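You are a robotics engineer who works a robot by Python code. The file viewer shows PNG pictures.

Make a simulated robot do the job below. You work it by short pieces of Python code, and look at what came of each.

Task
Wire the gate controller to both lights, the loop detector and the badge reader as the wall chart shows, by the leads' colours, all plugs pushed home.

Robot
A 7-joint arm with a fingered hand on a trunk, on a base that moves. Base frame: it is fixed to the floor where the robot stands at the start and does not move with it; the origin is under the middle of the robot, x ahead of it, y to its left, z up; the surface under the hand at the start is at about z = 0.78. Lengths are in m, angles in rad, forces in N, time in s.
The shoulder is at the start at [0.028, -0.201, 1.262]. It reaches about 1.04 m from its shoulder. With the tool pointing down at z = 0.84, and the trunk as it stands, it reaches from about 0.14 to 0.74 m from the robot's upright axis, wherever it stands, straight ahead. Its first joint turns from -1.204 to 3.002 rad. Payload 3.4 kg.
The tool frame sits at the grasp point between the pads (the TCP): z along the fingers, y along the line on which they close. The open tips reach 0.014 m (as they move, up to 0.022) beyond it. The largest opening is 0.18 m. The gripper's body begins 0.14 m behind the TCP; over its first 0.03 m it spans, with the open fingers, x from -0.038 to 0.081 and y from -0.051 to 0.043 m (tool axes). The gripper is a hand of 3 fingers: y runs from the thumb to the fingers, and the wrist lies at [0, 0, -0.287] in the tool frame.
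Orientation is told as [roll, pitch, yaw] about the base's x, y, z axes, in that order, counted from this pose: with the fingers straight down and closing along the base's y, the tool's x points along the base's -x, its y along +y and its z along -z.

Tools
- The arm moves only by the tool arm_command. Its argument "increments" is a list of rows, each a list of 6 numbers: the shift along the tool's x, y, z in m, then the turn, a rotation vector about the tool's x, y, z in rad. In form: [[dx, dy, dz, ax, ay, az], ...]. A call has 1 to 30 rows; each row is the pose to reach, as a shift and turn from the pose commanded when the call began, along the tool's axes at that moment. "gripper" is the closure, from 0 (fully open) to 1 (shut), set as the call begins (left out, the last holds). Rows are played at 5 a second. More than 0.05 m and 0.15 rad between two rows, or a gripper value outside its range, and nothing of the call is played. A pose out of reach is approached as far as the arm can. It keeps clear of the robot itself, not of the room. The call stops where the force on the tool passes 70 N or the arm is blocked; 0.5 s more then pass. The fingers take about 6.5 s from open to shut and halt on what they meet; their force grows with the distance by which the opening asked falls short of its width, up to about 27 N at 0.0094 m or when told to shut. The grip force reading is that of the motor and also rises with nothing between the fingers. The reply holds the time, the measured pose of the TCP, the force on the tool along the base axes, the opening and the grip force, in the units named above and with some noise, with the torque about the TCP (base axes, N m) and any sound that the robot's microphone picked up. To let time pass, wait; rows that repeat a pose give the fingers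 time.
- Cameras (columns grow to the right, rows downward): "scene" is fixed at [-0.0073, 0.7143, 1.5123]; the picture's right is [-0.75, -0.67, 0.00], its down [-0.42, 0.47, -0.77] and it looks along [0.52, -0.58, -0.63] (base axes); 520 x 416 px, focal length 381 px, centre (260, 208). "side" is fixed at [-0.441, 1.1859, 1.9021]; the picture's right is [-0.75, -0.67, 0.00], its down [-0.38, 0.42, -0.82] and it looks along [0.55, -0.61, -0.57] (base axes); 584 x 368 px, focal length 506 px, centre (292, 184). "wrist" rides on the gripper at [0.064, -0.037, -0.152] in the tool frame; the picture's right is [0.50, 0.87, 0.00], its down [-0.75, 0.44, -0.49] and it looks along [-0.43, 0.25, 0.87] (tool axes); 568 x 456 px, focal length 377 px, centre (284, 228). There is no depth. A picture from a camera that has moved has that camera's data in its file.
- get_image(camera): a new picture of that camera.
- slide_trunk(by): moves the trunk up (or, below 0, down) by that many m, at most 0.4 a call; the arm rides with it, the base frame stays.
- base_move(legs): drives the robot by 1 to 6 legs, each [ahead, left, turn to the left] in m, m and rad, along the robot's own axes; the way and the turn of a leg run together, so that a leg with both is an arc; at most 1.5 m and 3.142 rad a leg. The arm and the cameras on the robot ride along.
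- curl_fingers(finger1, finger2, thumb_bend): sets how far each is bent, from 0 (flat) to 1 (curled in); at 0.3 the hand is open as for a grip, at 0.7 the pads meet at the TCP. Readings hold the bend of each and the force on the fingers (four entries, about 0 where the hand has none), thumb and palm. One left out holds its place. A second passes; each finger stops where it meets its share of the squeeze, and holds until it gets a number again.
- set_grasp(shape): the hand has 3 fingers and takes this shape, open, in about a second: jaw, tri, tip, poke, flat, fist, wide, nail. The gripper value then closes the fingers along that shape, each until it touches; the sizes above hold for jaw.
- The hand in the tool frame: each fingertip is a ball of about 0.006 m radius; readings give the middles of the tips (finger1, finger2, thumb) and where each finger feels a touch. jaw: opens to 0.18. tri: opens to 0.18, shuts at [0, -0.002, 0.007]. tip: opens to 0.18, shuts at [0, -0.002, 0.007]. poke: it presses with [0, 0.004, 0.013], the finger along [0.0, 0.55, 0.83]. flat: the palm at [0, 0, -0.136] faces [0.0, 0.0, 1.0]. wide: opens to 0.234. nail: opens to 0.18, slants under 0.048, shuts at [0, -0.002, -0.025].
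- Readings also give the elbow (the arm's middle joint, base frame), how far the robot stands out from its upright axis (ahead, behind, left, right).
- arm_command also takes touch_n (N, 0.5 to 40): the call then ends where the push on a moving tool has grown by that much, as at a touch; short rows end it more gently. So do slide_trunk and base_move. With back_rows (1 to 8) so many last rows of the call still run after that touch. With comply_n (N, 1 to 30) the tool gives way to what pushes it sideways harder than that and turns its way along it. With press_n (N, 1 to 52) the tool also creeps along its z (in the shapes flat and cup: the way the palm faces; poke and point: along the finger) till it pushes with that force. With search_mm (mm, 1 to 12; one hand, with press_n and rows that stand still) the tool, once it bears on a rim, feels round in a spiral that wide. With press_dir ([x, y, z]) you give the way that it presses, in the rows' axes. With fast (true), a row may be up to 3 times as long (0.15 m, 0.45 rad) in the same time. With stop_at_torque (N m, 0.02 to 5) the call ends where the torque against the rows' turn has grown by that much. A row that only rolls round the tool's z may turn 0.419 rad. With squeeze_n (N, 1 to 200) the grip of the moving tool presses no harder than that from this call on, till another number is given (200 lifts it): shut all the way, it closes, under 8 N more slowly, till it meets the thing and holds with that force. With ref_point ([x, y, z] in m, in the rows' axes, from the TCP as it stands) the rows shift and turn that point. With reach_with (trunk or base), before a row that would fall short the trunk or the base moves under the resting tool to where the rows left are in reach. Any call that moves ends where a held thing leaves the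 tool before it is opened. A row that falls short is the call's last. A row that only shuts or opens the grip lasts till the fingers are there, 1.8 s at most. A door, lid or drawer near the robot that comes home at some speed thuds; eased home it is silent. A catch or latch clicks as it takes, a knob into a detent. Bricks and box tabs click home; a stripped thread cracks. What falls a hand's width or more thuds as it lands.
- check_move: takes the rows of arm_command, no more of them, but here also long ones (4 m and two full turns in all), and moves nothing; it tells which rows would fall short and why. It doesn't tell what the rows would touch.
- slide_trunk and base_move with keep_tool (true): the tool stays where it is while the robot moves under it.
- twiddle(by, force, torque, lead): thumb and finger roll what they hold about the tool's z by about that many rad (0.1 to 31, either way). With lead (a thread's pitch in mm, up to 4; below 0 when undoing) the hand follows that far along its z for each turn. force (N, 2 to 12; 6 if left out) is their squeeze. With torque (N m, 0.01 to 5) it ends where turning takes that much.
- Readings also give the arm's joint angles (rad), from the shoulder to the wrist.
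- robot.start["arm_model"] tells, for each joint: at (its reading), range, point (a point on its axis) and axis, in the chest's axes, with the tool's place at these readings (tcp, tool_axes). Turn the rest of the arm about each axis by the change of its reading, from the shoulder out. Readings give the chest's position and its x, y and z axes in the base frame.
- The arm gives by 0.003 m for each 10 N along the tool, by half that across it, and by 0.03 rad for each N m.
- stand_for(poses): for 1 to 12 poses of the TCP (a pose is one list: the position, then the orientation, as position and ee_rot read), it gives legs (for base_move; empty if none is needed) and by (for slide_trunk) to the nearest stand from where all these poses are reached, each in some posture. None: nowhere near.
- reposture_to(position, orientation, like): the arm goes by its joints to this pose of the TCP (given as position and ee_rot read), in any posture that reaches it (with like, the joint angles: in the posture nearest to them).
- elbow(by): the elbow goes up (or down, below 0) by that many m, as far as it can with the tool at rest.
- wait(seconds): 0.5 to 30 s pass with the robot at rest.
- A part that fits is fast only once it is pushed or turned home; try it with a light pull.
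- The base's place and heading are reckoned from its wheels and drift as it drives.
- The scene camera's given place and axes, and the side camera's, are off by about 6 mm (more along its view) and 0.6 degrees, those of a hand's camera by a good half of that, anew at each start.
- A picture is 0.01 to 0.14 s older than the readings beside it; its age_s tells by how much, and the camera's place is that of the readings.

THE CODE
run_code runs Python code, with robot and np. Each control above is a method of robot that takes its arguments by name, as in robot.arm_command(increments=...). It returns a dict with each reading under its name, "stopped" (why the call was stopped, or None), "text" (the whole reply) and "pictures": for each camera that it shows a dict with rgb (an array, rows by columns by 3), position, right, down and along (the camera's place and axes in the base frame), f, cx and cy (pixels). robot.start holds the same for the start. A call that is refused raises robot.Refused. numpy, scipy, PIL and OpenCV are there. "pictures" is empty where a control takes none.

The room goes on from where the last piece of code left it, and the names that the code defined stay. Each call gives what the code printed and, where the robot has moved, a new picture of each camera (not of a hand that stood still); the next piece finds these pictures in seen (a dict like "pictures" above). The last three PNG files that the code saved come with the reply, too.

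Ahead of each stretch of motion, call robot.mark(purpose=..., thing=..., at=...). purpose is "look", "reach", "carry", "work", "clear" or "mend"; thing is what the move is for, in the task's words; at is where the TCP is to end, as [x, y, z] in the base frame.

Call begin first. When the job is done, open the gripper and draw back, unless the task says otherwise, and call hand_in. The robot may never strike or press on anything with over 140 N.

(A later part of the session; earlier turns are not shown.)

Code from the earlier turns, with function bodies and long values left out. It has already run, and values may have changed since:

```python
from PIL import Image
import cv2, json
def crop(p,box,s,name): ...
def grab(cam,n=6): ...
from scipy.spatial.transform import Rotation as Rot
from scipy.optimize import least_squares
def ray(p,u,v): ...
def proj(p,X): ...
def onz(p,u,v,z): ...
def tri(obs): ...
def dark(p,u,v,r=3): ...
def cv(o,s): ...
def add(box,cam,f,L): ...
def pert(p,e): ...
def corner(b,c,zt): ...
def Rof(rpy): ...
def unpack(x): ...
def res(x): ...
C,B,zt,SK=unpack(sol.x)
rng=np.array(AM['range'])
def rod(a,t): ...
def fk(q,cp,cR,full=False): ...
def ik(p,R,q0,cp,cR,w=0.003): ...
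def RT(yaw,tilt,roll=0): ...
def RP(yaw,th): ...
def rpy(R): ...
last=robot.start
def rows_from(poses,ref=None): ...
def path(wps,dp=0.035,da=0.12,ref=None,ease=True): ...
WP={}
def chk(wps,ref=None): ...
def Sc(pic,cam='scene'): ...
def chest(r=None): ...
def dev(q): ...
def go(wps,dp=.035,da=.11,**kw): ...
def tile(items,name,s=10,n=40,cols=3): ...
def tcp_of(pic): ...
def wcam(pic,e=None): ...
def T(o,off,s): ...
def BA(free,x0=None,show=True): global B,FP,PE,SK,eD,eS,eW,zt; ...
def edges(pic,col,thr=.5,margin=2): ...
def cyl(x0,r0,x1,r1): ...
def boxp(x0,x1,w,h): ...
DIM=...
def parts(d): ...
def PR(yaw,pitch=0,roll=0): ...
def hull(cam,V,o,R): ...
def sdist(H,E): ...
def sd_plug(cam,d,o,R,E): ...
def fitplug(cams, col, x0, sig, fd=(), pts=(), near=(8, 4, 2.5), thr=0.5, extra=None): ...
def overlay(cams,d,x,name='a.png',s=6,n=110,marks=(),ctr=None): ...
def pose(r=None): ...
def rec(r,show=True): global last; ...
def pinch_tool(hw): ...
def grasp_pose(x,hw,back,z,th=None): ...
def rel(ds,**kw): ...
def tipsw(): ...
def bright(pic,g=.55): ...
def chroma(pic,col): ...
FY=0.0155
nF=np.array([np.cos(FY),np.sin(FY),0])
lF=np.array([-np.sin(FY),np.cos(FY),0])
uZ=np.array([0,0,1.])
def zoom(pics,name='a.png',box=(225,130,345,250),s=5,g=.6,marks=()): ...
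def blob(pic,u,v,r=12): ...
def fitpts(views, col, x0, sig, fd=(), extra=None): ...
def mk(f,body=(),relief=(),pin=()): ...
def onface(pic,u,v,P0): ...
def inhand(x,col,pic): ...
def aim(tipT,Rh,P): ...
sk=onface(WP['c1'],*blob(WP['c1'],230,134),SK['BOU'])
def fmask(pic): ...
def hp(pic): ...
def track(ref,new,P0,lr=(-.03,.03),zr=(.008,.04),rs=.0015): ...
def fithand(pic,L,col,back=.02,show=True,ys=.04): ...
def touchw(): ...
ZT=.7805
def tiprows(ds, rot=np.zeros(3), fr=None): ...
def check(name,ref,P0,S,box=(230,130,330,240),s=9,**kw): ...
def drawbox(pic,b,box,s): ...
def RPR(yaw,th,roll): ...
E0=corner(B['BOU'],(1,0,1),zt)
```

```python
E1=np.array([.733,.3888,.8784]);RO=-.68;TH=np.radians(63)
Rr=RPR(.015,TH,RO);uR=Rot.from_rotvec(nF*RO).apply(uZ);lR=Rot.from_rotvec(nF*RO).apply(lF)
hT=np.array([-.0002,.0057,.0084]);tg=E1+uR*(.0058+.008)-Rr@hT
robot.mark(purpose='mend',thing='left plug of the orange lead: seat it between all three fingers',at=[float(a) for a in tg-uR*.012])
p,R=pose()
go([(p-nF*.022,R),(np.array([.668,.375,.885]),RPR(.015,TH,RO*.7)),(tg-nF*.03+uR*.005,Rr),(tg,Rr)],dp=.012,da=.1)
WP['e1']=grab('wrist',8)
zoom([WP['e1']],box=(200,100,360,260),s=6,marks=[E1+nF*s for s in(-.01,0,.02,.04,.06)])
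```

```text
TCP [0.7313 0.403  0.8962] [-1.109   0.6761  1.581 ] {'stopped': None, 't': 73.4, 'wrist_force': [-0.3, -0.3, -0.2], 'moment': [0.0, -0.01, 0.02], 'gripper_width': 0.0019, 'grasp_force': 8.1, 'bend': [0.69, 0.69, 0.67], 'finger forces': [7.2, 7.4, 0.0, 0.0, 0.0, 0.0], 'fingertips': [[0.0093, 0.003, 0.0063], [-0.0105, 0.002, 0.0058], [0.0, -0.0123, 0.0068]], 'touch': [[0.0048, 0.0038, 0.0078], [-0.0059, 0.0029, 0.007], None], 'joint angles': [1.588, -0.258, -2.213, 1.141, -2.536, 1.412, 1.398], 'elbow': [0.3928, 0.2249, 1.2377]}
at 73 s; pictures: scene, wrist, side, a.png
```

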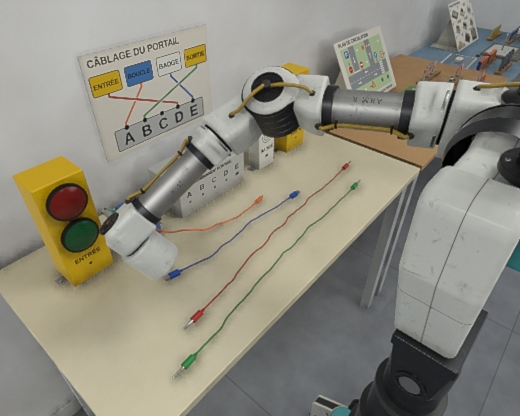

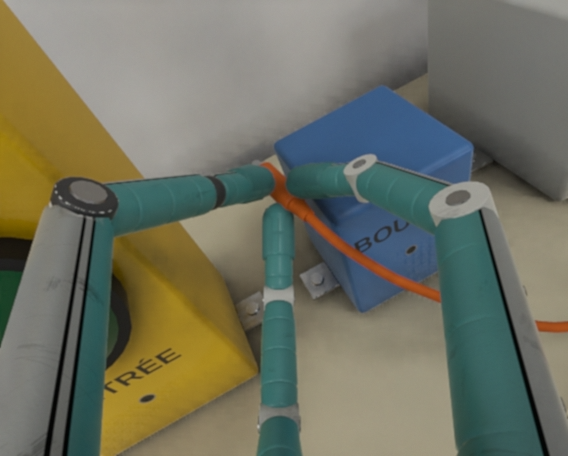

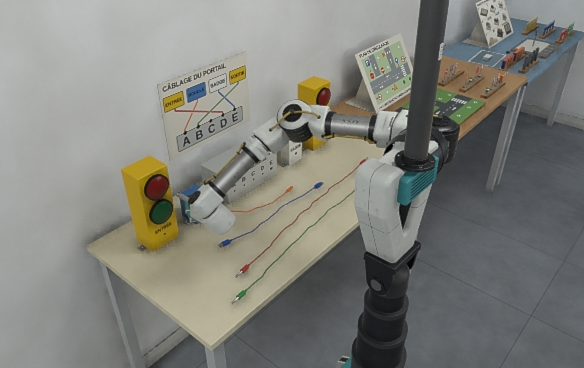

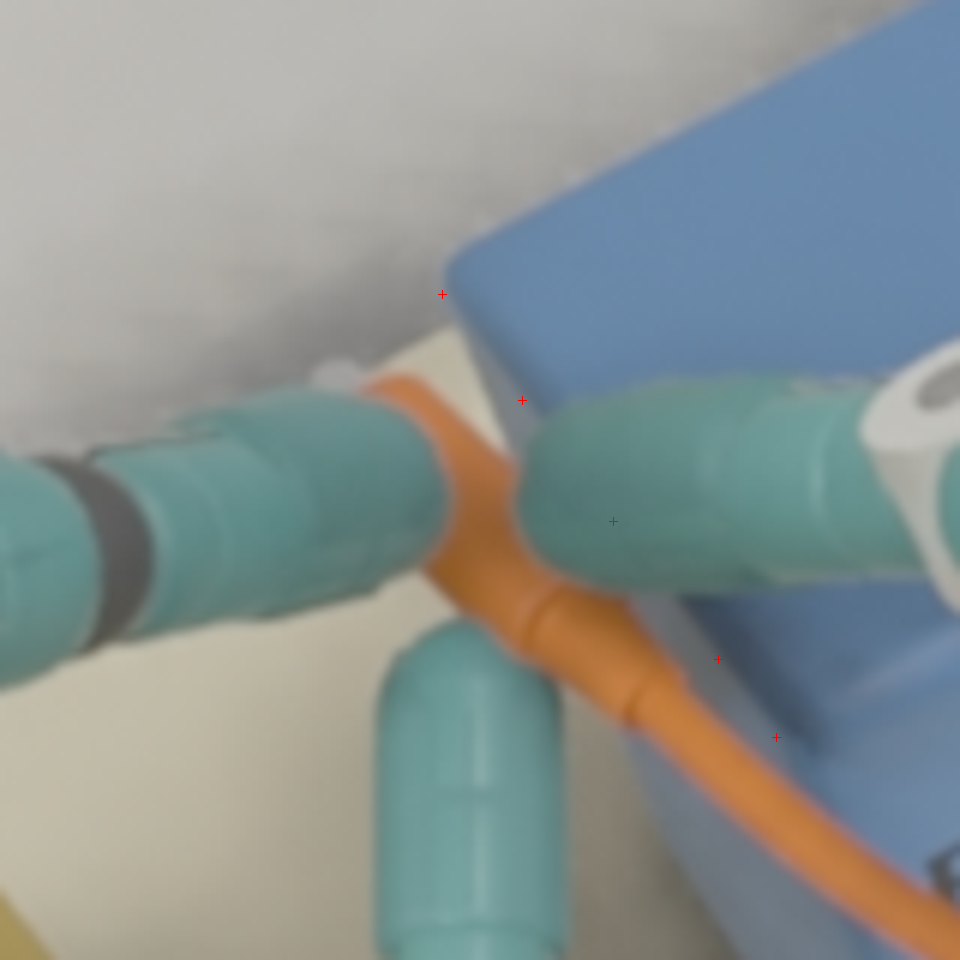

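```python
rel([-uR*s for s in np.arange(.002,.0151,.0015)],touch_n=2.5)
rec(robot.curl_fingers(finger1=0.686,finger2=0.686))
rel([-uR*s for s in np.arange(.001,.0111,.001)],touch_n=7)
WP['e2']=grab('wrist',8)
zoom([WP['e2']],box=(220,120,340,240),s=8)
```

```text
TCP [0.7316 0.3961 0.89  ] [-1.1098  0.6777  1.5796] {'stopped': "stopped in row 9: the force on the tool changed by as much as was asked; the commanded pose now lies on the row's line, as far along as the tool got", 't': 75.8, 'wrist_force': [-0.6, 1.0, -0.2], 'moment': [0.01, -0.03, 0.0], 'gripper_width': 0.0015, 'grasp_force': 7.3, 'bend': [0.69, 0.69, 0.67], 'finger forces': [7.4, 7.6, 0.0, 0.1, 0.1, 0.0], 'fingertips': [[0.0086, 0.0016, 0.0071], [-0.0106, 0.0007, 0.0061], [0.0, -0.0123, 0.0068]], 'touch': [[0.0049, 0.0035, 0.0067], [-0.0054, 0.0018, 0.0063], None], 'joint angles': [1.578, -0.25, -2.222, 1.147, -2.548, 1.408, 1.41], 'elbow': [0.391, 0.2195, 1.2336], 'stopped in row 9': "the force on the tool changed by as much as was asked; the commanded pose now lies on the row's line, as far along as the tool got"}
TCP [0.7314 0.3958 0.8899] [-1.1101  0.6775  1.5794] {'stopped': None, 't': 77.2, 'wrist_force': [0.0, 0.6, 0.6], 'mean force': [0.04, 0.43, 0.06], 'moment': [-0.02, -0.05, 0.04], 'gripper_width': 0.004, 'grasp_force': 0.1, 'bend': [0.68, 0.68, 0.67], 'finger forces': [0.0, 0.0, 0.0, 0.0, 0.0, 0.1], 'fingertips': [[0.0102, 0.0039, 0.0072], [-0.0093, 0.0037, 0.0076], [0.0, -0.0123, 0.0068]], 'joint angles': [1.578, -0.25, -2.222, 1.148, -2.548, 1.408, 1.412], 'elbow': [0.391, 0.2195, 1.2336]}
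TCP [0.7316 0.3917 0.8871] [-1.1177  0.6792  1.5755] {'stopped': "stopped in row 11: the force on the tool changed by as much as was asked; the commanded pose now lies on the row's line, as far along as the tool got", 't': 80.3, 'wrist_force': [0.9, 2.1, 6.8], 'moment': [-0.08, -0.05, 0.03], 'gripper_width': 0.0058, 'grasp_force': 3.7, 'bend': [0.68, 0.68, 0.67], 'finger forces': [7.4, 0.2, 0.0, 0.0, 0.0, 0.0], 'fingertips': [[0.0087, 0.007, 0.009], [-0.0102, 0.0064, 0.0079], [0.0, -0.0123, 0.0068]], 'touch': [[0.0076, 0.0096, 0.015], None, None], 'joint angles': [1.573, -0.244, -2.229, 1.15, -2.559, 1.408, 1.419], 'elbow': [0.3942, 0.2171, 1.2328], 'stopped in row 11': "the force on the tool changed by as much as was asked; the commanded pose now lies on the row's line, as far along as the tool got"}
at 81 s; pictures: scene, wrist, side, a.png
```

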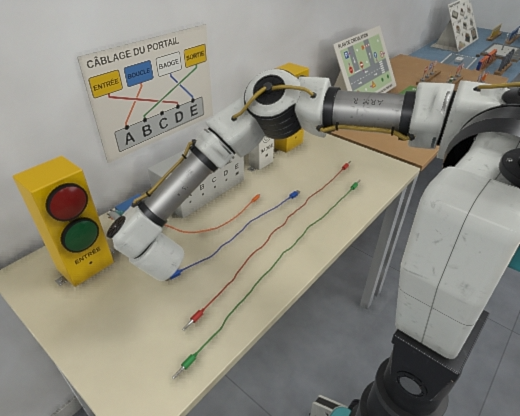

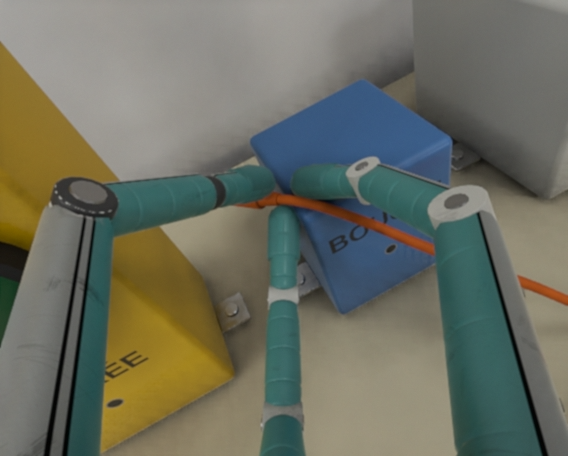

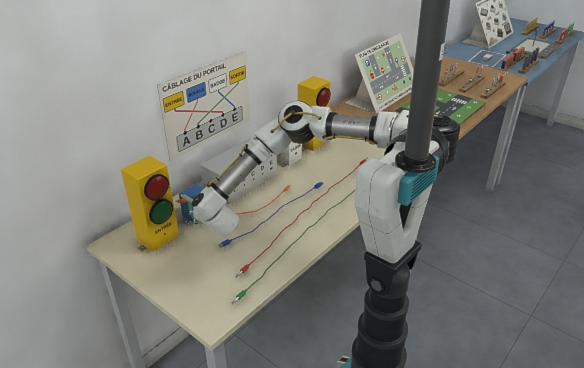

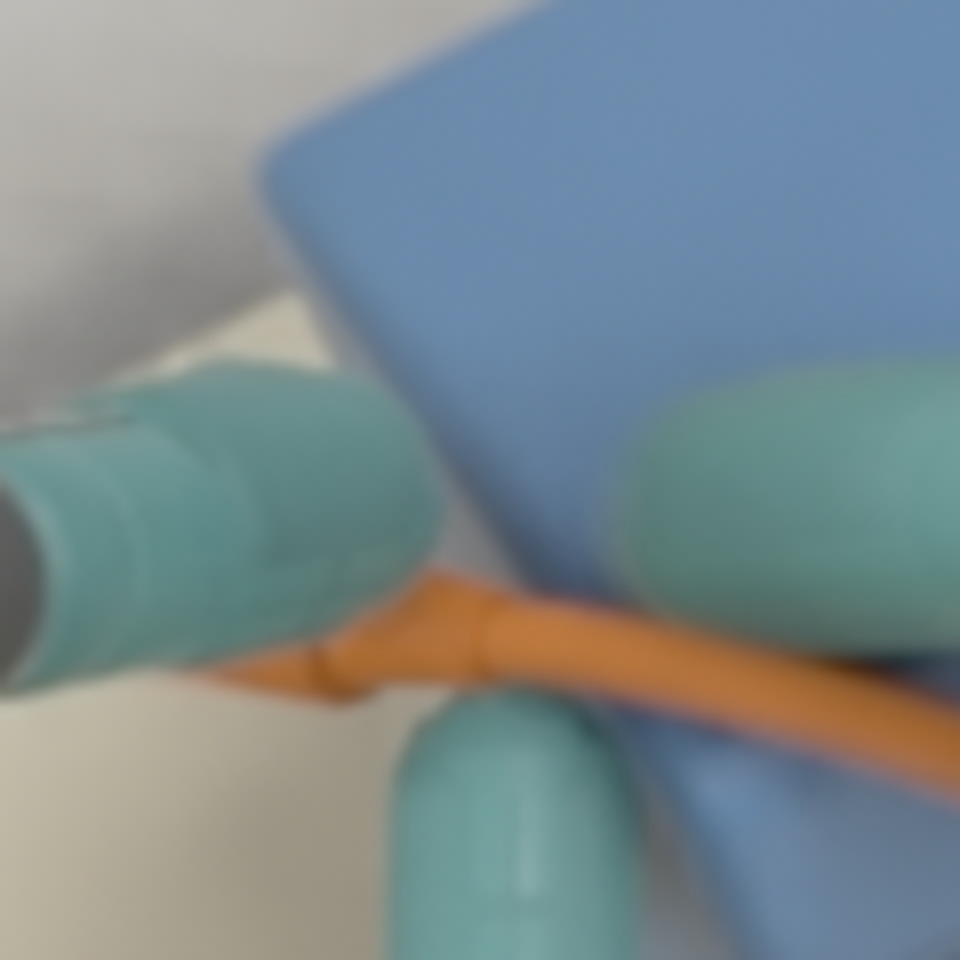

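```python
crop(grab('side',6),(160,170,310,260),8,'b.png');zoom([grab('wrist',6)],box=(150,100,568,340),s=3)
```

```text
at 82 s; pictures: b.png, a.png
```

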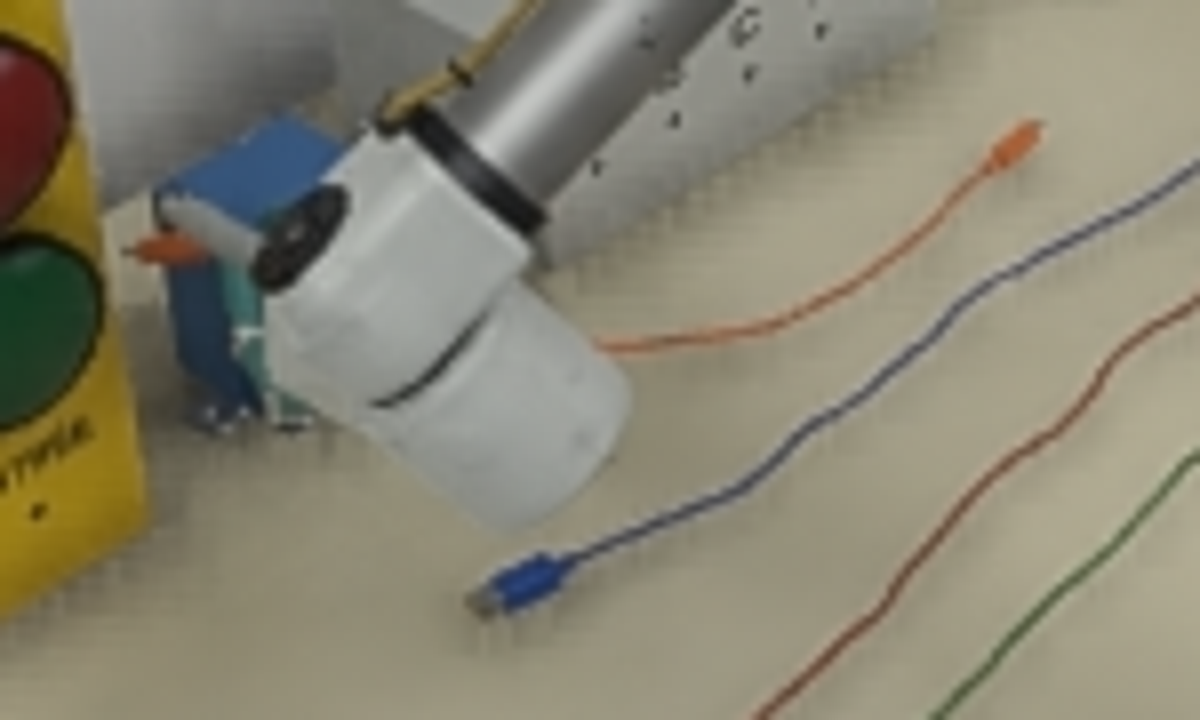

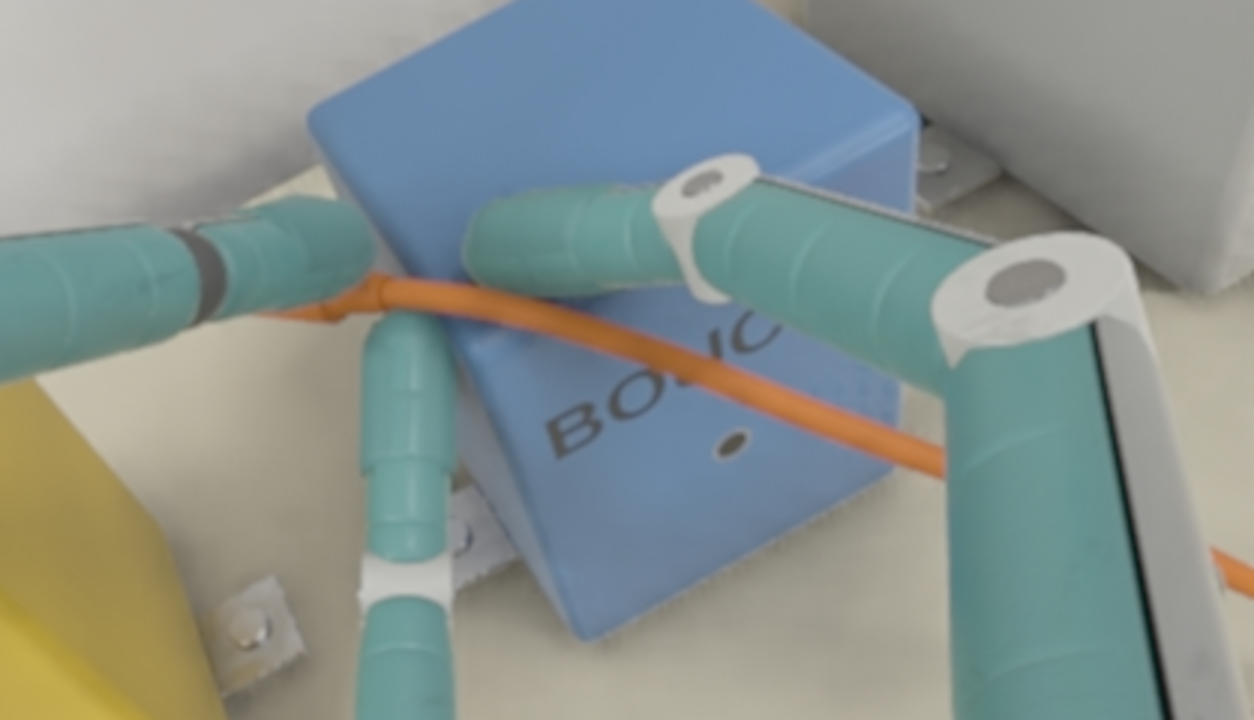

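```python
robot.mark(purpose='mend',thing='left plug of the orange lead, hanging by its lead',at=[.655,.33,.803])
rel([[0,0,.002],[0,0,.003],[0,0,.003],[0,0,.003]],gripper=1,squeeze_n=8)
zoom([grab('wrist',6)],box=(150,100,568,340),s=3)
```

```text
TCP [0.7307 0.3911 0.8851] [-1.109   0.677   1.5798] {'stopped': None, 't': 83.3, 'wrist_force': [-0.2, -0.5, 0.2], 'mean force': [-0.14, -0.05, -0.02], 'moment': [-0.05, 0.0, 0.06], 'gripper_width': 0.0056, 'grasp_force': 0.1, 'bend': [0.68, 0.68, 0.69], 'finger forces': [0.8, 0.3, 0.0, 0.1, 0.0, 0.0], 'fingertips': [[0.0076, 0.0035, 0.0082], [-0.0095, 0.0053, 0.0068], [0.0003, -0.0109, 0.0069]], 'touch': [[0.0066, 0.0078, 0.0142], None, None], 'joint angles': [1.576, -0.241, -2.227, 1.157, -2.555, 1.41, 1.421], 'elbow': [0.3934, 0.2189, 1.2341]}
at 84 s; pictures: scene, wrist, side, a.png
```

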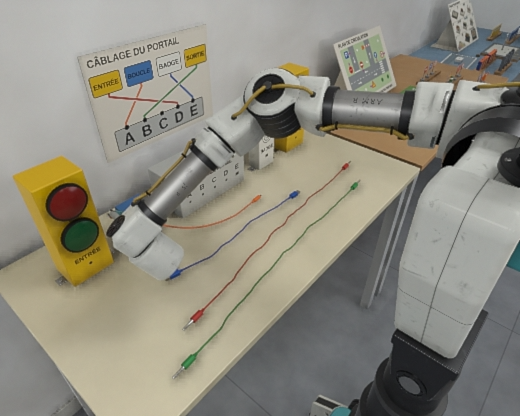

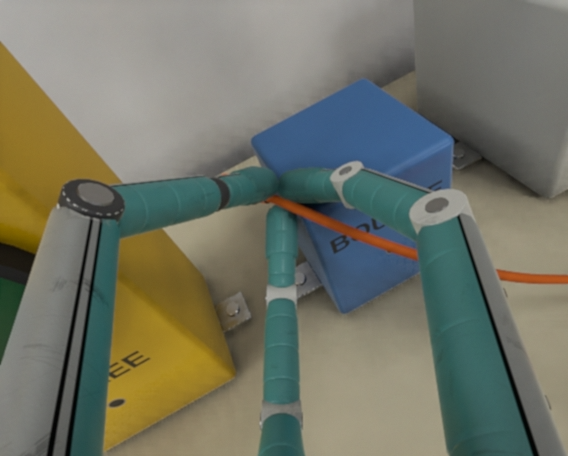

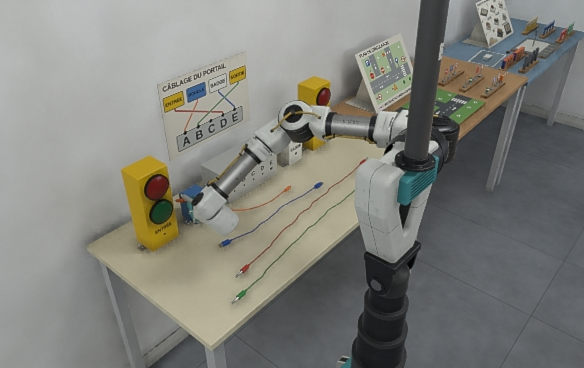

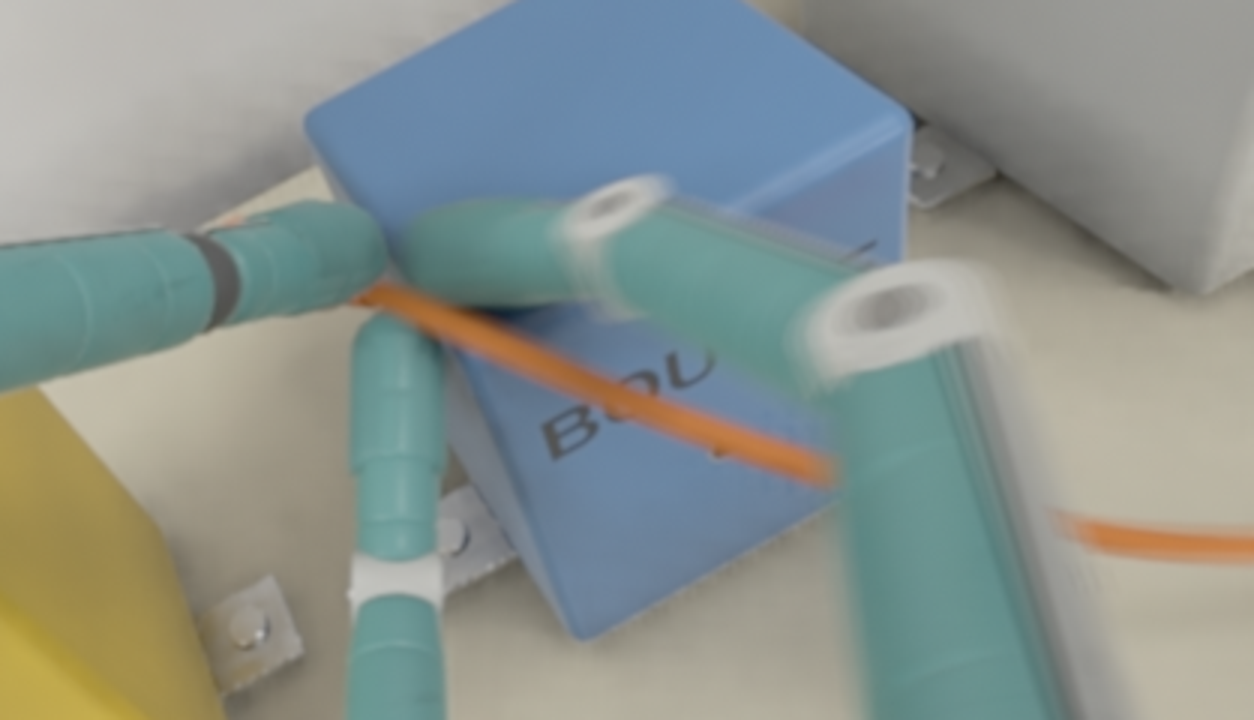

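```python
p,R=pose();R2=RP(0.1,np.radians(50))
go([(p+[0,0,.012],R),(np.array([.675,.375,.897]),RPR(.05,np.radians(58),-.4)),(np.array([.66,.345,.85]),R2),(np.array([.652,.325,.808]),R2)],dp=.01,da=.08)
WP['m1']=grab('wrist',6);zoom([WP['m1']],box=(150,100,568,340),s=3)
```

```text
TCP [0.6524 0.324  0.8089] [-0.8679  0.0029  1.6715] {'stopped': None, 't': 88.9, 'wrist_force': [0.4, 0.1, -0.2], 'moment': [-0.02, 0.03, -0.01], 'gripper_width': 0.0027, 'grasp_force': 8.1, 'bend': [0.71, 0.69, 0.69], 'finger forces': [0.1, 0.0, 0.0, 0.0, 0.1, 0.0], 'fingertips': [[0.004, 0.0009, 0.0074], [-0.0073, 0.0038, 0.0065], [0.0002, -0.0073, 0.006]], 'joint angles': [1.56, 0.251, -2.107, 1.679, -2.684, 1.091, 1.887], 'elbow': [0.4083, 0.0318, 1.2357]}
at 89 s; pictures: scene, wrist, side, a.png
```

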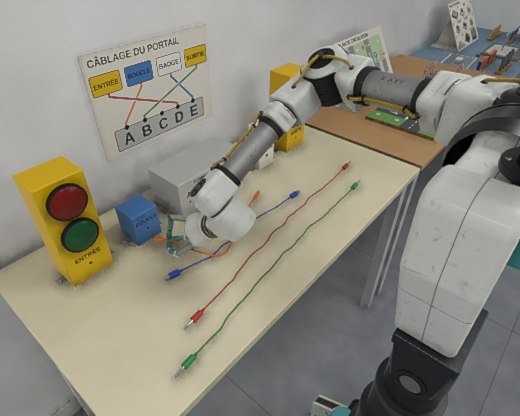

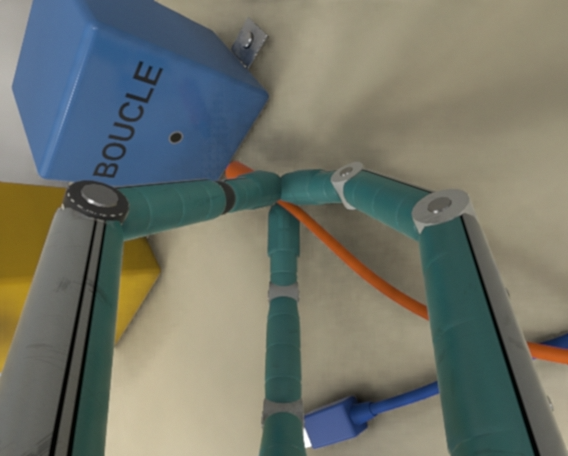

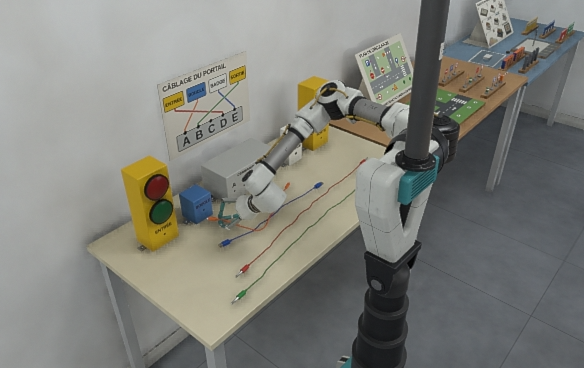

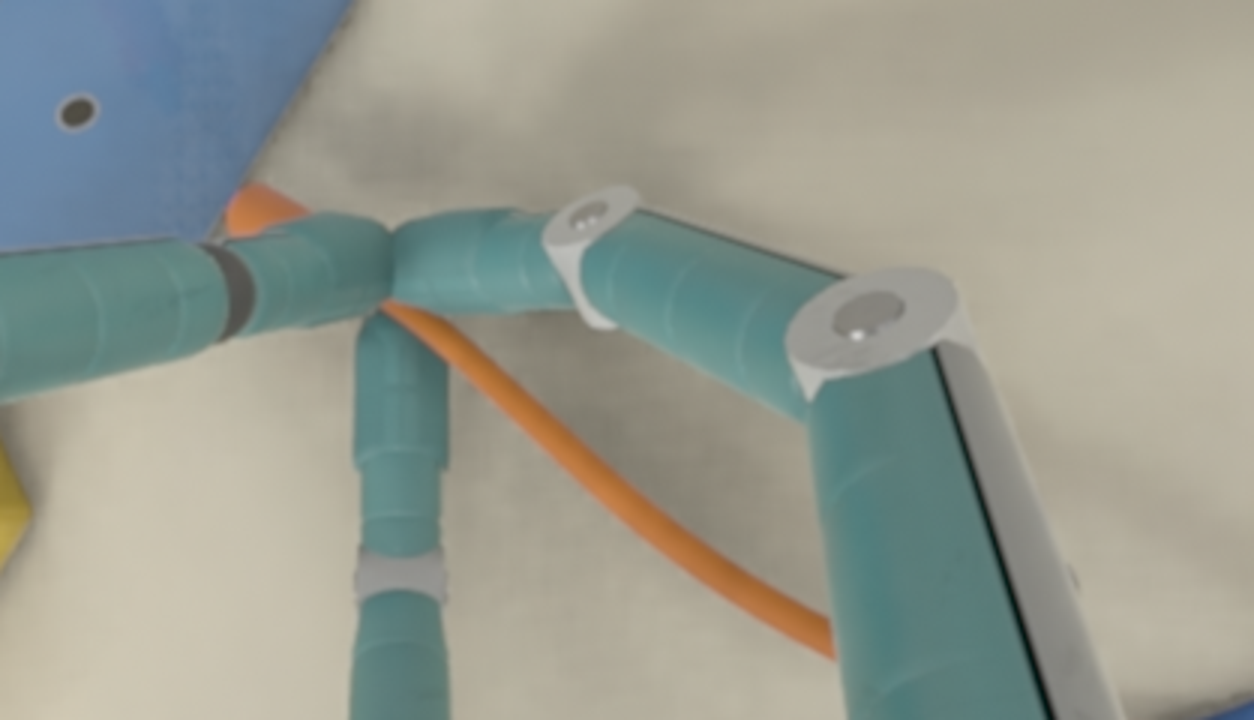

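```python
rel([[-.004,-.003,-.005],[-.008,-.006,-.011],[-.008,-.006,-.013]])
rel([[0,0,0],[0,0,.004],[0,0,.009],[0,0,.012]],gripper=.87,squeeze_n=200)
WP['m2']=grab('wrist',6);zoom([WP['m2']],box=(150,100,568,340),s=3)
```

```text
TCP [0.6447 0.3201 0.7957] [-0.8673  0.0011  1.6735] {'stopped': None, 't': 89.9, 'wrist_force': [-0.1, 0.4, 0.9], 'moment': [0.03, -0.02, 0.01], 'gripper_width': 0.0027, 'grasp_force': 7.8, 'bend': [0.71, 0.69, 0.69], 'finger forces': [0.0, 0.1, 0.0, 0.1, 0.0, 0.0], 'fingertips': [[0.004, 0.0009, 0.0074], [-0.0073, 0.0038, 0.0065], [0.0002, -0.0073, 0.006]], 'joint angles': [1.536, 0.26, -2.114, 1.688, -2.719, 1.1, 1.904], 'elbow': [0.4018, 0.0259, 1.2187]}
TCP [0.6448 0.3194 0.8083] [-0.8674  0.0002  1.6732] {'stopped': None, 't': 91.9, 'wrist_force': [0.0, 0.6, 0.7], 'moment': [-0.03, -0.03, 0.0], 'gripper_width': 0.0248, 'grasp_force': 0.2, 'bend': [0.64, 0.65, 0.64], 'finger forces': [0.0, 0.0, 0.1, 0.0, 0.1, 0.0], 'fingertips': [[0.0158, 0.011, 0.0078], [-0.016, 0.0102, 0.0071], [-0.0004, -0.0175, 0.0072]], 'joint angles': [1.566, 0.264, -2.117, 1.709, -2.697, 1.101, 1.902], 'elbow': [0.4052, 0.0288, 1.2293]}
at 92 s; pictures: scene, wrist, side, a.png
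```

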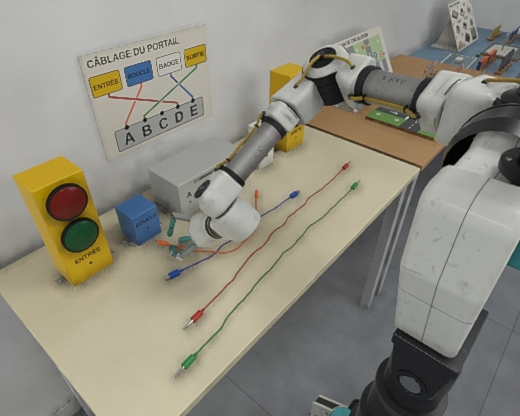

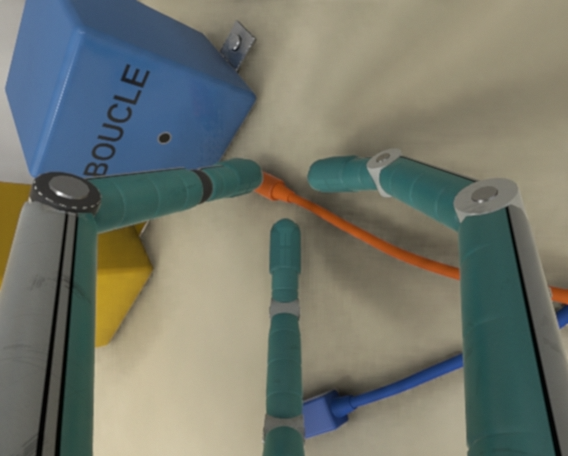

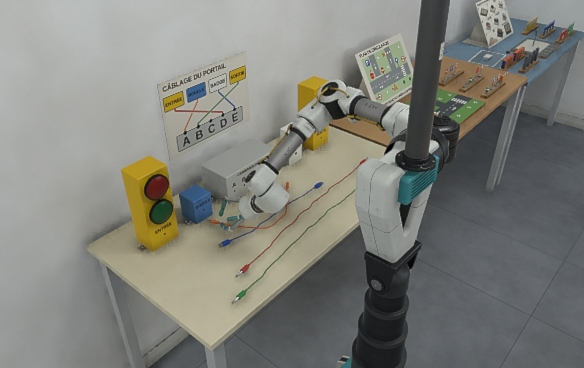

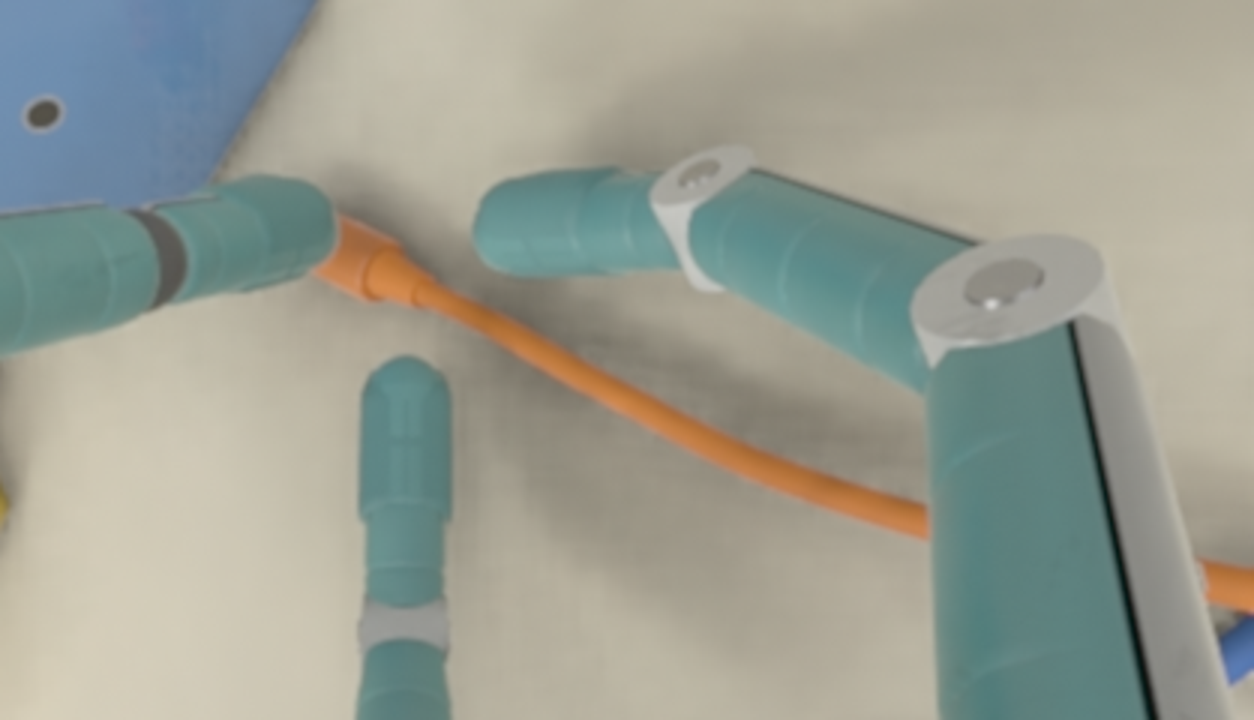

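```python
def init_from(pic,uv_rear,uv_tail,col,z):
    c=wcam(pic);a=onz(c,*uv_rear,z);b=onz(c,*uv_tail,z);d=(a-b)/np.linalg.norm(a-b)
    return np.r_[a+d*DIM[col]['L'],np.arctan2(d[1],d[0]),0,0]
f3=T((150,100),(0,0),3)
x0=init_from(WP['m2'],f3(385,272),f3(425,292),'o',ZT+.0058);print(x0)
x,_=fitplug([wcam(WP['m2'])],'o',x0,[.003,.003,.0001,.3,.002,.001],near=(4,2.5))
overlay([wcam(WP['m2'])],DIM['o'],x,s=7,n=140,marks=tipsw());print(tipsw())
Sx=grab('scene',6);crop(Sx,(130,140,330,290),6,'b.png');print(onz(Sc(Sx),256.5,193,.786))
```

```text
[0.6928 0.3422 0.7863 0.4093 0.     0.    ]
fit [0.6931 0.3429 0.7863 0.4232 0.0001 0.    ] bias 0.06 {} n [100] rms 0.44 sd [0.0002 0.0001 0.0001 0.0047 0.002  0.001 ]
[[0.6452 0.3036 0.7949]
 [0.6419 0.3352 0.796 ]
 [0.6614 0.3216 0.817 ]]
[ 0.6413 -0.0013  0.786 ]
at 92 s; pictures: a.png, b.png
```

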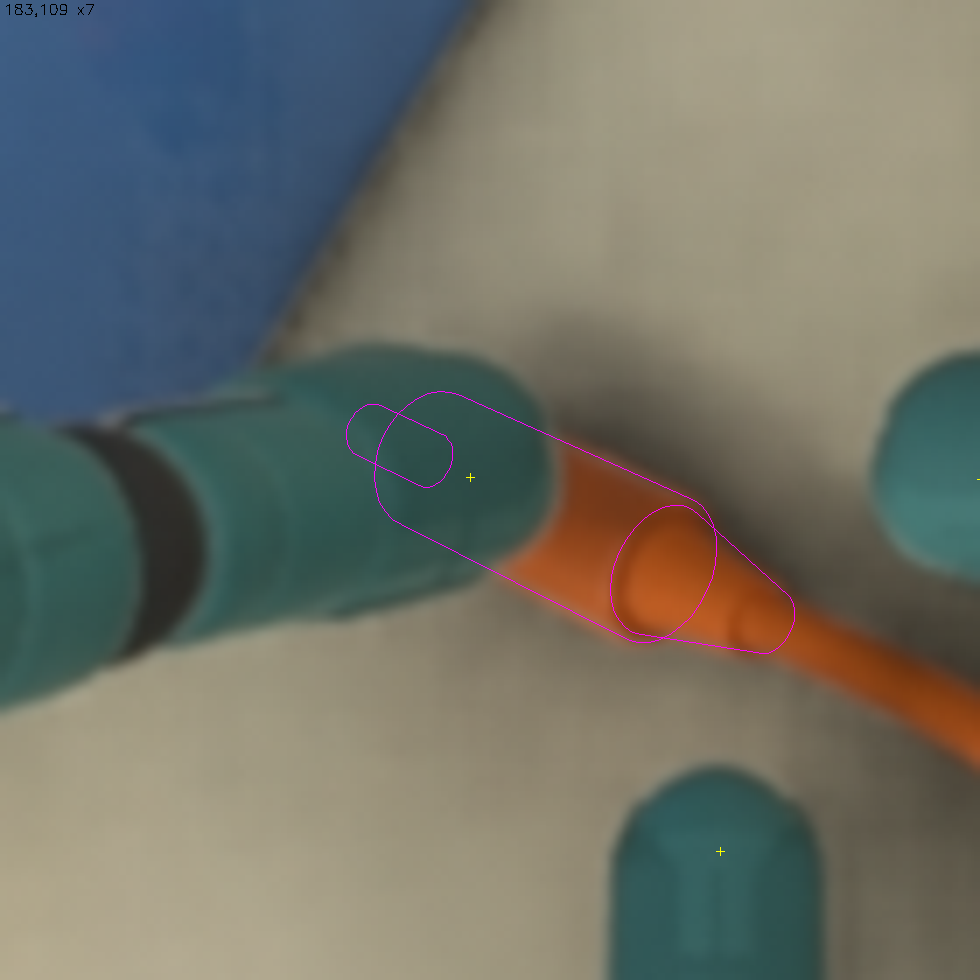

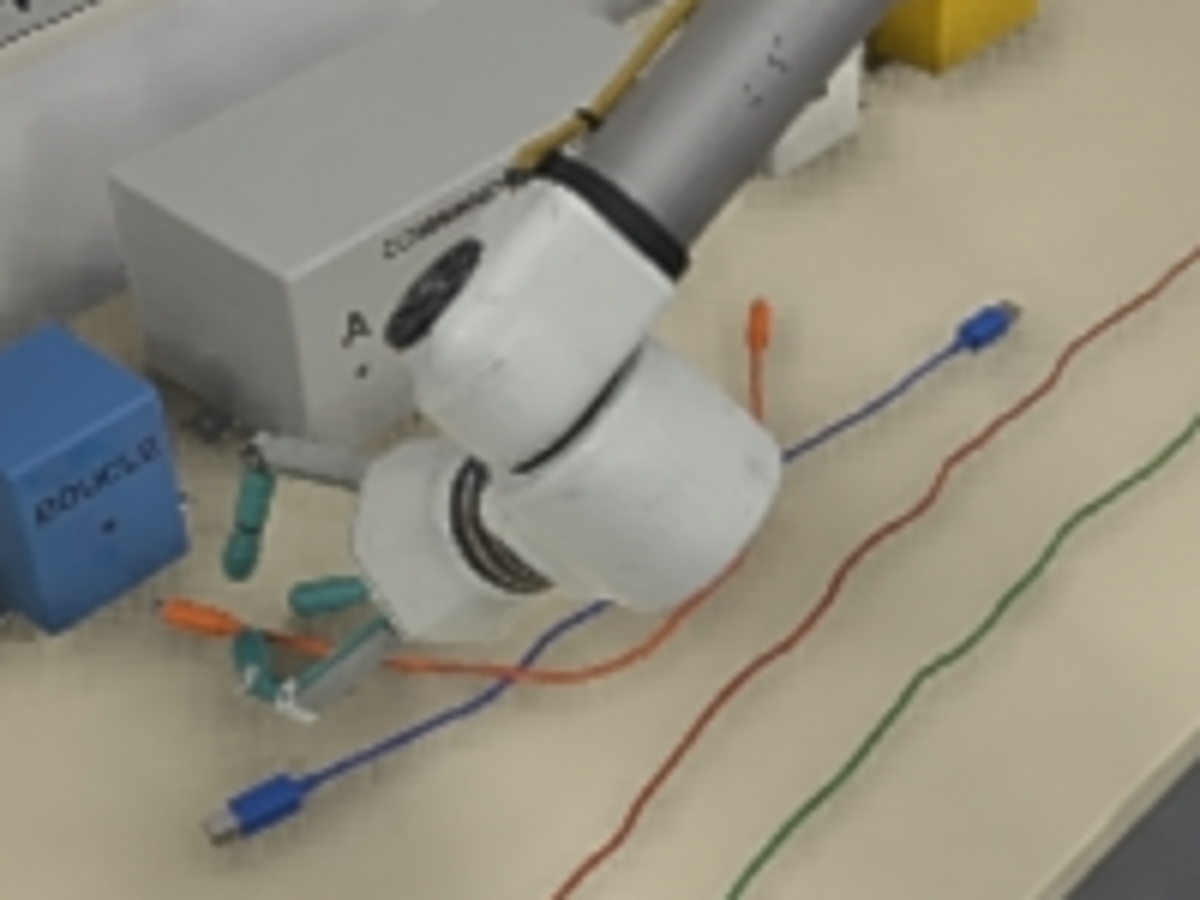

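```python
TH=np.radians(60)
def grasp_pose(x,back,th=None,yf=.0025):
    R=RP(x[3],th or TH);c=x[:3]-back*np.array([np.cos(x[3]),np.sin(x[3]),0]);p=c-R@np.array([-.0004,yf,.0065]);p[2]=ZT+.0068-(R@np.array([0,yf+.0045,.0075]))[2]
    return p,R
gp,gR=grasp_pose(x,.019);print(gp)
robot.mark(purpose='reach',thing='left plug of the orange lead',at=[float(a) for a in gp])
go([(gp+[0,0,.016],gR),(gp+[0,0,.005],gR)],dp=.008,da=.08)
WP['m3']=grab('wrist',6)
x,_=fitplug([wcam(WP['m3'])],'o',x,[.003,.003,.0001,.3,.002,.001],near=(6,4,2.5))
overlay([wcam(WP['m3'])],DIM['o'],x,s=7,n=140,marks=tipsw());print(tipsw(),grasp_pose(x,.019)[0]-last['p'])
```

```text
[0.672  0.333  0.7971]
would fall short: row 4, 5, 6, 7 (row 4: joint 3, 5 at its end (1 is at the shoulder); short by 0.004 m and 0.087 rad; another posture of the arm reaches the last pose; with reach_with the robot looks for a place from which the rows are in reach)
fingertips at the last pose, as now bent (base frame): [[0.681, 0.318, 0.79], [0.667, 0.347, 0.79], [0.686, 0.338, 0.815]]
Traceback (most recent call last):
  File "code58", line 8, in <module>
    go([(gp+[0,0,.016],gR),(gp+[0,0,.005],gR)],dp=.008,da=.08)
    ~~^^^^^^^^^^^^^^^^^^^^^^^^^^^^^^^^^^^^^^^^^^^^^^^^^^^^^^^^
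  File "code17", line 7, in go
    if not c.startswith('every row'): print(c);raise RuntimeError('short')
                                               ^^^^^^^^^^^^^^^^^^^^^^^^^^^
RuntimeError: short
at 92 s; pictures: scene, wrist, side
```

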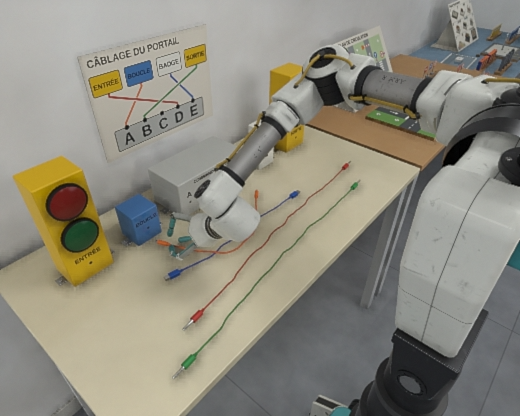

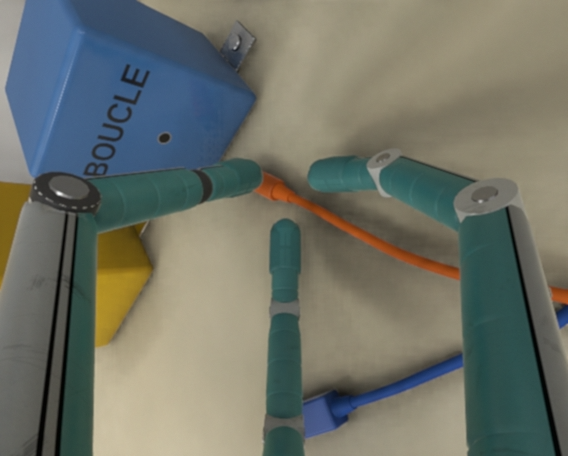

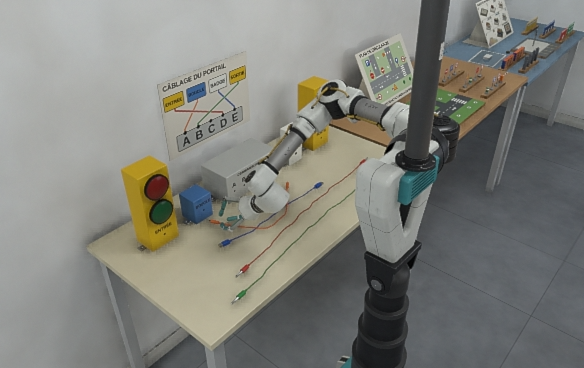

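```python
cp,cR=chest()
todo=[('oL',gp,.42,60),('ridge',E1+[0,.005,.008],None,63),('oR',[.63,.01,.797],-.85,58),('bR',[.55,-.07,.797],-1.6,55),('bL',[.57,.38,.797],1.57,55),('rR',[.51,-.32,.797],-1.57,60),('gR',[.43,-.24,.797],-1.57,60),('rL',[.43,.42,.797],1.57,60),('gL',[.36,.5,.797],1.57,60)]+[(k,SK[k]+[-.03,0,.004],0,63) for k in('ENT','BOU','A','D','E','BAD','SOR')]
def ikm(p,R,q0,cp,cR):
    mid=rng.mean(1);hw=(rng[:,1]-rng[:,0])/2
    def f(q):
        pp,RR=fk(q,cp,cR);return np.r_[pp-p,0.3*Rot.from_matrix(RR@R.T).as_rotvec(),.01*((q-mid)/hw)**5]
    s=least_squares(f,np.clip(q0,rng[:,0]+.02,rng[:,1]-.02),bounds=(np.r_[rng[:5,0],0.05,rng[6,0]],rng[:,1]),max_nfev=40);return s.x,np.linalg.norm(s.fun[:6]),(hw-np.abs(s.x-mid)).min()
for dz in(-.1,-.2):
    print(dz)
    for n,P_,yw,th in todo:
        R_=RPR(0,np.radians(th),RO) if yw is None else RP(yw,np.radians(th))
        q,e,m=ikm(np.array(P_),R_,np.array([1.4,.6,-1.7,1.6,-2.3 if (yw or 0)<1 else -1,1.1,1.2 if (yw or 0)<1 else -1.]),cp+[0,0,dz],cR);print('  ',n,np.round(q,2),round(e,4),round(m,2))
```

```text
-0.1
   oL [ 0.55  0.46 -0.69  1.84 -2.82  0.94  0.43] 0.0011 0.04
   ridge [ 1.73 -0.15 -2.07  1.3  -2.49  1.49  1.3 ] 0.0003 0.25
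   oR [ 1.68  0.54 -2.14  1.74 -2.45  1.63  2.26] 0.0003 0.38
   bR [ 1.69  0.51 -2.2   1.41 -1.96  1.79  2.53] 0.0003 0.22
   bL [ 0.95  0.61 -1.18  1.37 -1.18  0.95 -1.25] 0.0 1.01
   rR [ 1.62  1.02 -2.07  1.5  -2.41  1.67  2.22] 0.0003 0.33
   gR [ 1.69  1.03 -2.19  1.83 -2.34  1.85  2.48] 0.0005 0.15
   rL [ 0.73  0.73 -1.15  1.8  -1.37  0.74 -1.04] 0.0 0.72
   gL [ 0.82  0.62 -1.33  1.92 -1.69  0.6  -0.64] 0.0 0.59
   ENT [ 1.61 -0.22 -1.99  1.29 -2.6   1.31  1.9 ] 0.0005 0.18
   BOU [ 1.76  0.11 -2.17  1.7  -2.67  1.27  2.09] 0.0006 0.19
   A [ 1.75  0.53 -2.17  1.92 -2.86  1.17  1.99] 0.0015 0.0
   D [ 0.29  0.67 -0.22  1.93 -2.83  0.94  0.48] 0.0012 0.03
   E [ 0.28  0.81 -0.22  1.87 -2.72  0.84  0.51] 0.001 0.14
   BAD [ 0.17  0.98 -0.09  1.59 -2.25  0.55  0.12] 0.0002 0.61
   SOR [ 1.8   1.31 -2.25  1.35 -2.86  0.05  1.46] 0.024 0.0
-0.2
   oL [ 1.32  0.68 -1.41  1.94 -2.65  0.97  1.07] 0.0006 0.22
   ridge [ 1.91 -0.1  -2.01  1.38 -2.36  1.5   1.21] 0.0002 0.3
   oR [ 1.89  0.59 -2.13  1.84 -2.31  1.66  2.17] 0.0003 0.34
   bR [ 1.93  0.52 -2.28  1.51 -1.82  1.82  2.47] 0.0003 0.18
   bL [ 1.12  0.66 -1.22  1.48 -1.13  0.98 -1.08] 0.0 1.02
   rR [ 1.88  1.09 -2.14  1.62 -2.36  1.78  2.09] 0.0003 0.23
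   gR [ 2.01  1.07 -2.31  1.94 -2.23  1.93  2.38] 0.0006 0.08
   rL [ 0.91  0.77 -1.14  1.92 -1.37  0.8  -0.8 ] 0.0 0.59
   gL [ 1.04  0.64 -1.32  2.06 -1.68  0.67 -0.38] 0.0 0.45
   ENT [ 1.78 -0.17 -1.9   1.38 -2.46  1.34  1.82] 0.0003 0.23
   BOU [ 1.91  0.2  -2.05  1.79 -2.52  1.28  1.95] 0.0003 0.34
   A [ 1.81  0.67 -1.94  2.01 -2.69  1.2   1.72] 0.0006 0.18
   D [ 0.98  1.09 -0.96  2.02 -2.67  1.01  1.02] 0.0007 0.19
   E [ 0.59  1.06 -0.48  1.97 -2.58  0.96  0.73] 0.0005 0.28
   BAD [ 0.54  1.34 -0.53  1.7  -2.19  0.54  0.48] 0.0002 0.67
   SOR [ 0.81  1.43 -1.06  1.27 -0.83  0.25 -0.82] 0.0 1.13
at 92 s; pictures: none, as the robot has not moved
```

```python
rec(robot.slide_trunk(by=-.18,keep_tool=True))
go([(gp+[0,0,.016],gR),(gp+[0,0,.005],gR)],dp=.008,da=.08)
WP['m3']=grab('wrist',6)
x,_=fitplug([wcam(WP['m3'])],'o',x,[.003,.003,.0001,.3,.002,.001],near=(6,4,2.5))
overlay([wcam(WP['m3'])],DIM['o'],x,s=7,n=140,marks=tipsw());print(tipsw(),grasp_pose(x,.019)[0]-last['p'])
```

```text
TCP [0.6449 0.32   0.8083] [-0.879   0.0023  1.6725] {'stopped': None, 't': 95.3, 'wrist_force': [0.0, -0.6, -0.3], 'moment': [0.04, -0.01, 0.01], 'gripper_width': 0.024, 'grasp_force': 0.1, 'bend': [0.64, 0.65, 0.64], 'finger forces': [0.0, 0.1, 0.1, 0.0, 0.0, 0.0], 'fingertips': [[0.0158, 0.011, 0.0078], [-0.0161, 0.0088, 0.0079], [-0.0004, -0.0175, 0.0072]], 'joint angles': [2.033, 0.389, -1.937, 2.053, -2.403, 1.307, 1.794], 'elbow': [0.4386, -0.0148, 1.1602]}
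TCP [0.6727 0.3316 0.8036] [-1.0434 -0.0021  1.9931] {'stopped': None, 't': 97.1, 'wrist_force': [-0.6, -0.2, 0.2], 'moment': [0.02, 0.0, 0.01], 'gripper_width': 0.024, 'grasp_force': 0.0, 'bend': [0.64, 0.65, 0.64], 'finger forces': [0.1, 0.1, 0.0, 0.0, 0.0, 0.1], 'fingertips': [[0.0158, 0.011, 0.0078], [-0.0161, 0.0088, 0.0079], [-0.0004, -0.0175, 0.0072]], 'joint angles': [1.997, 0.546, -2.012, 2.108, -2.756, 0.99, 1.695], 'elbow': [0.4186, -0.0726, 1.1366]}
fit [ 0.6933  0.3417  0.7863  0.4078 -0.0003  0.    ] bias 0.04 {} n [200] rms 0.31 sd [0.0001 0.0001 0.0001 0.0022 0.002  0.001 ]
[[0.6802 0.3177 0.7901]
 [0.6682 0.3473 0.792 ]
 [0.6862 0.3381 0.8151]] [-0.0006  0.0005 -0.0064]
at 97 s; pictures: scene, wrist, side, a.png
```

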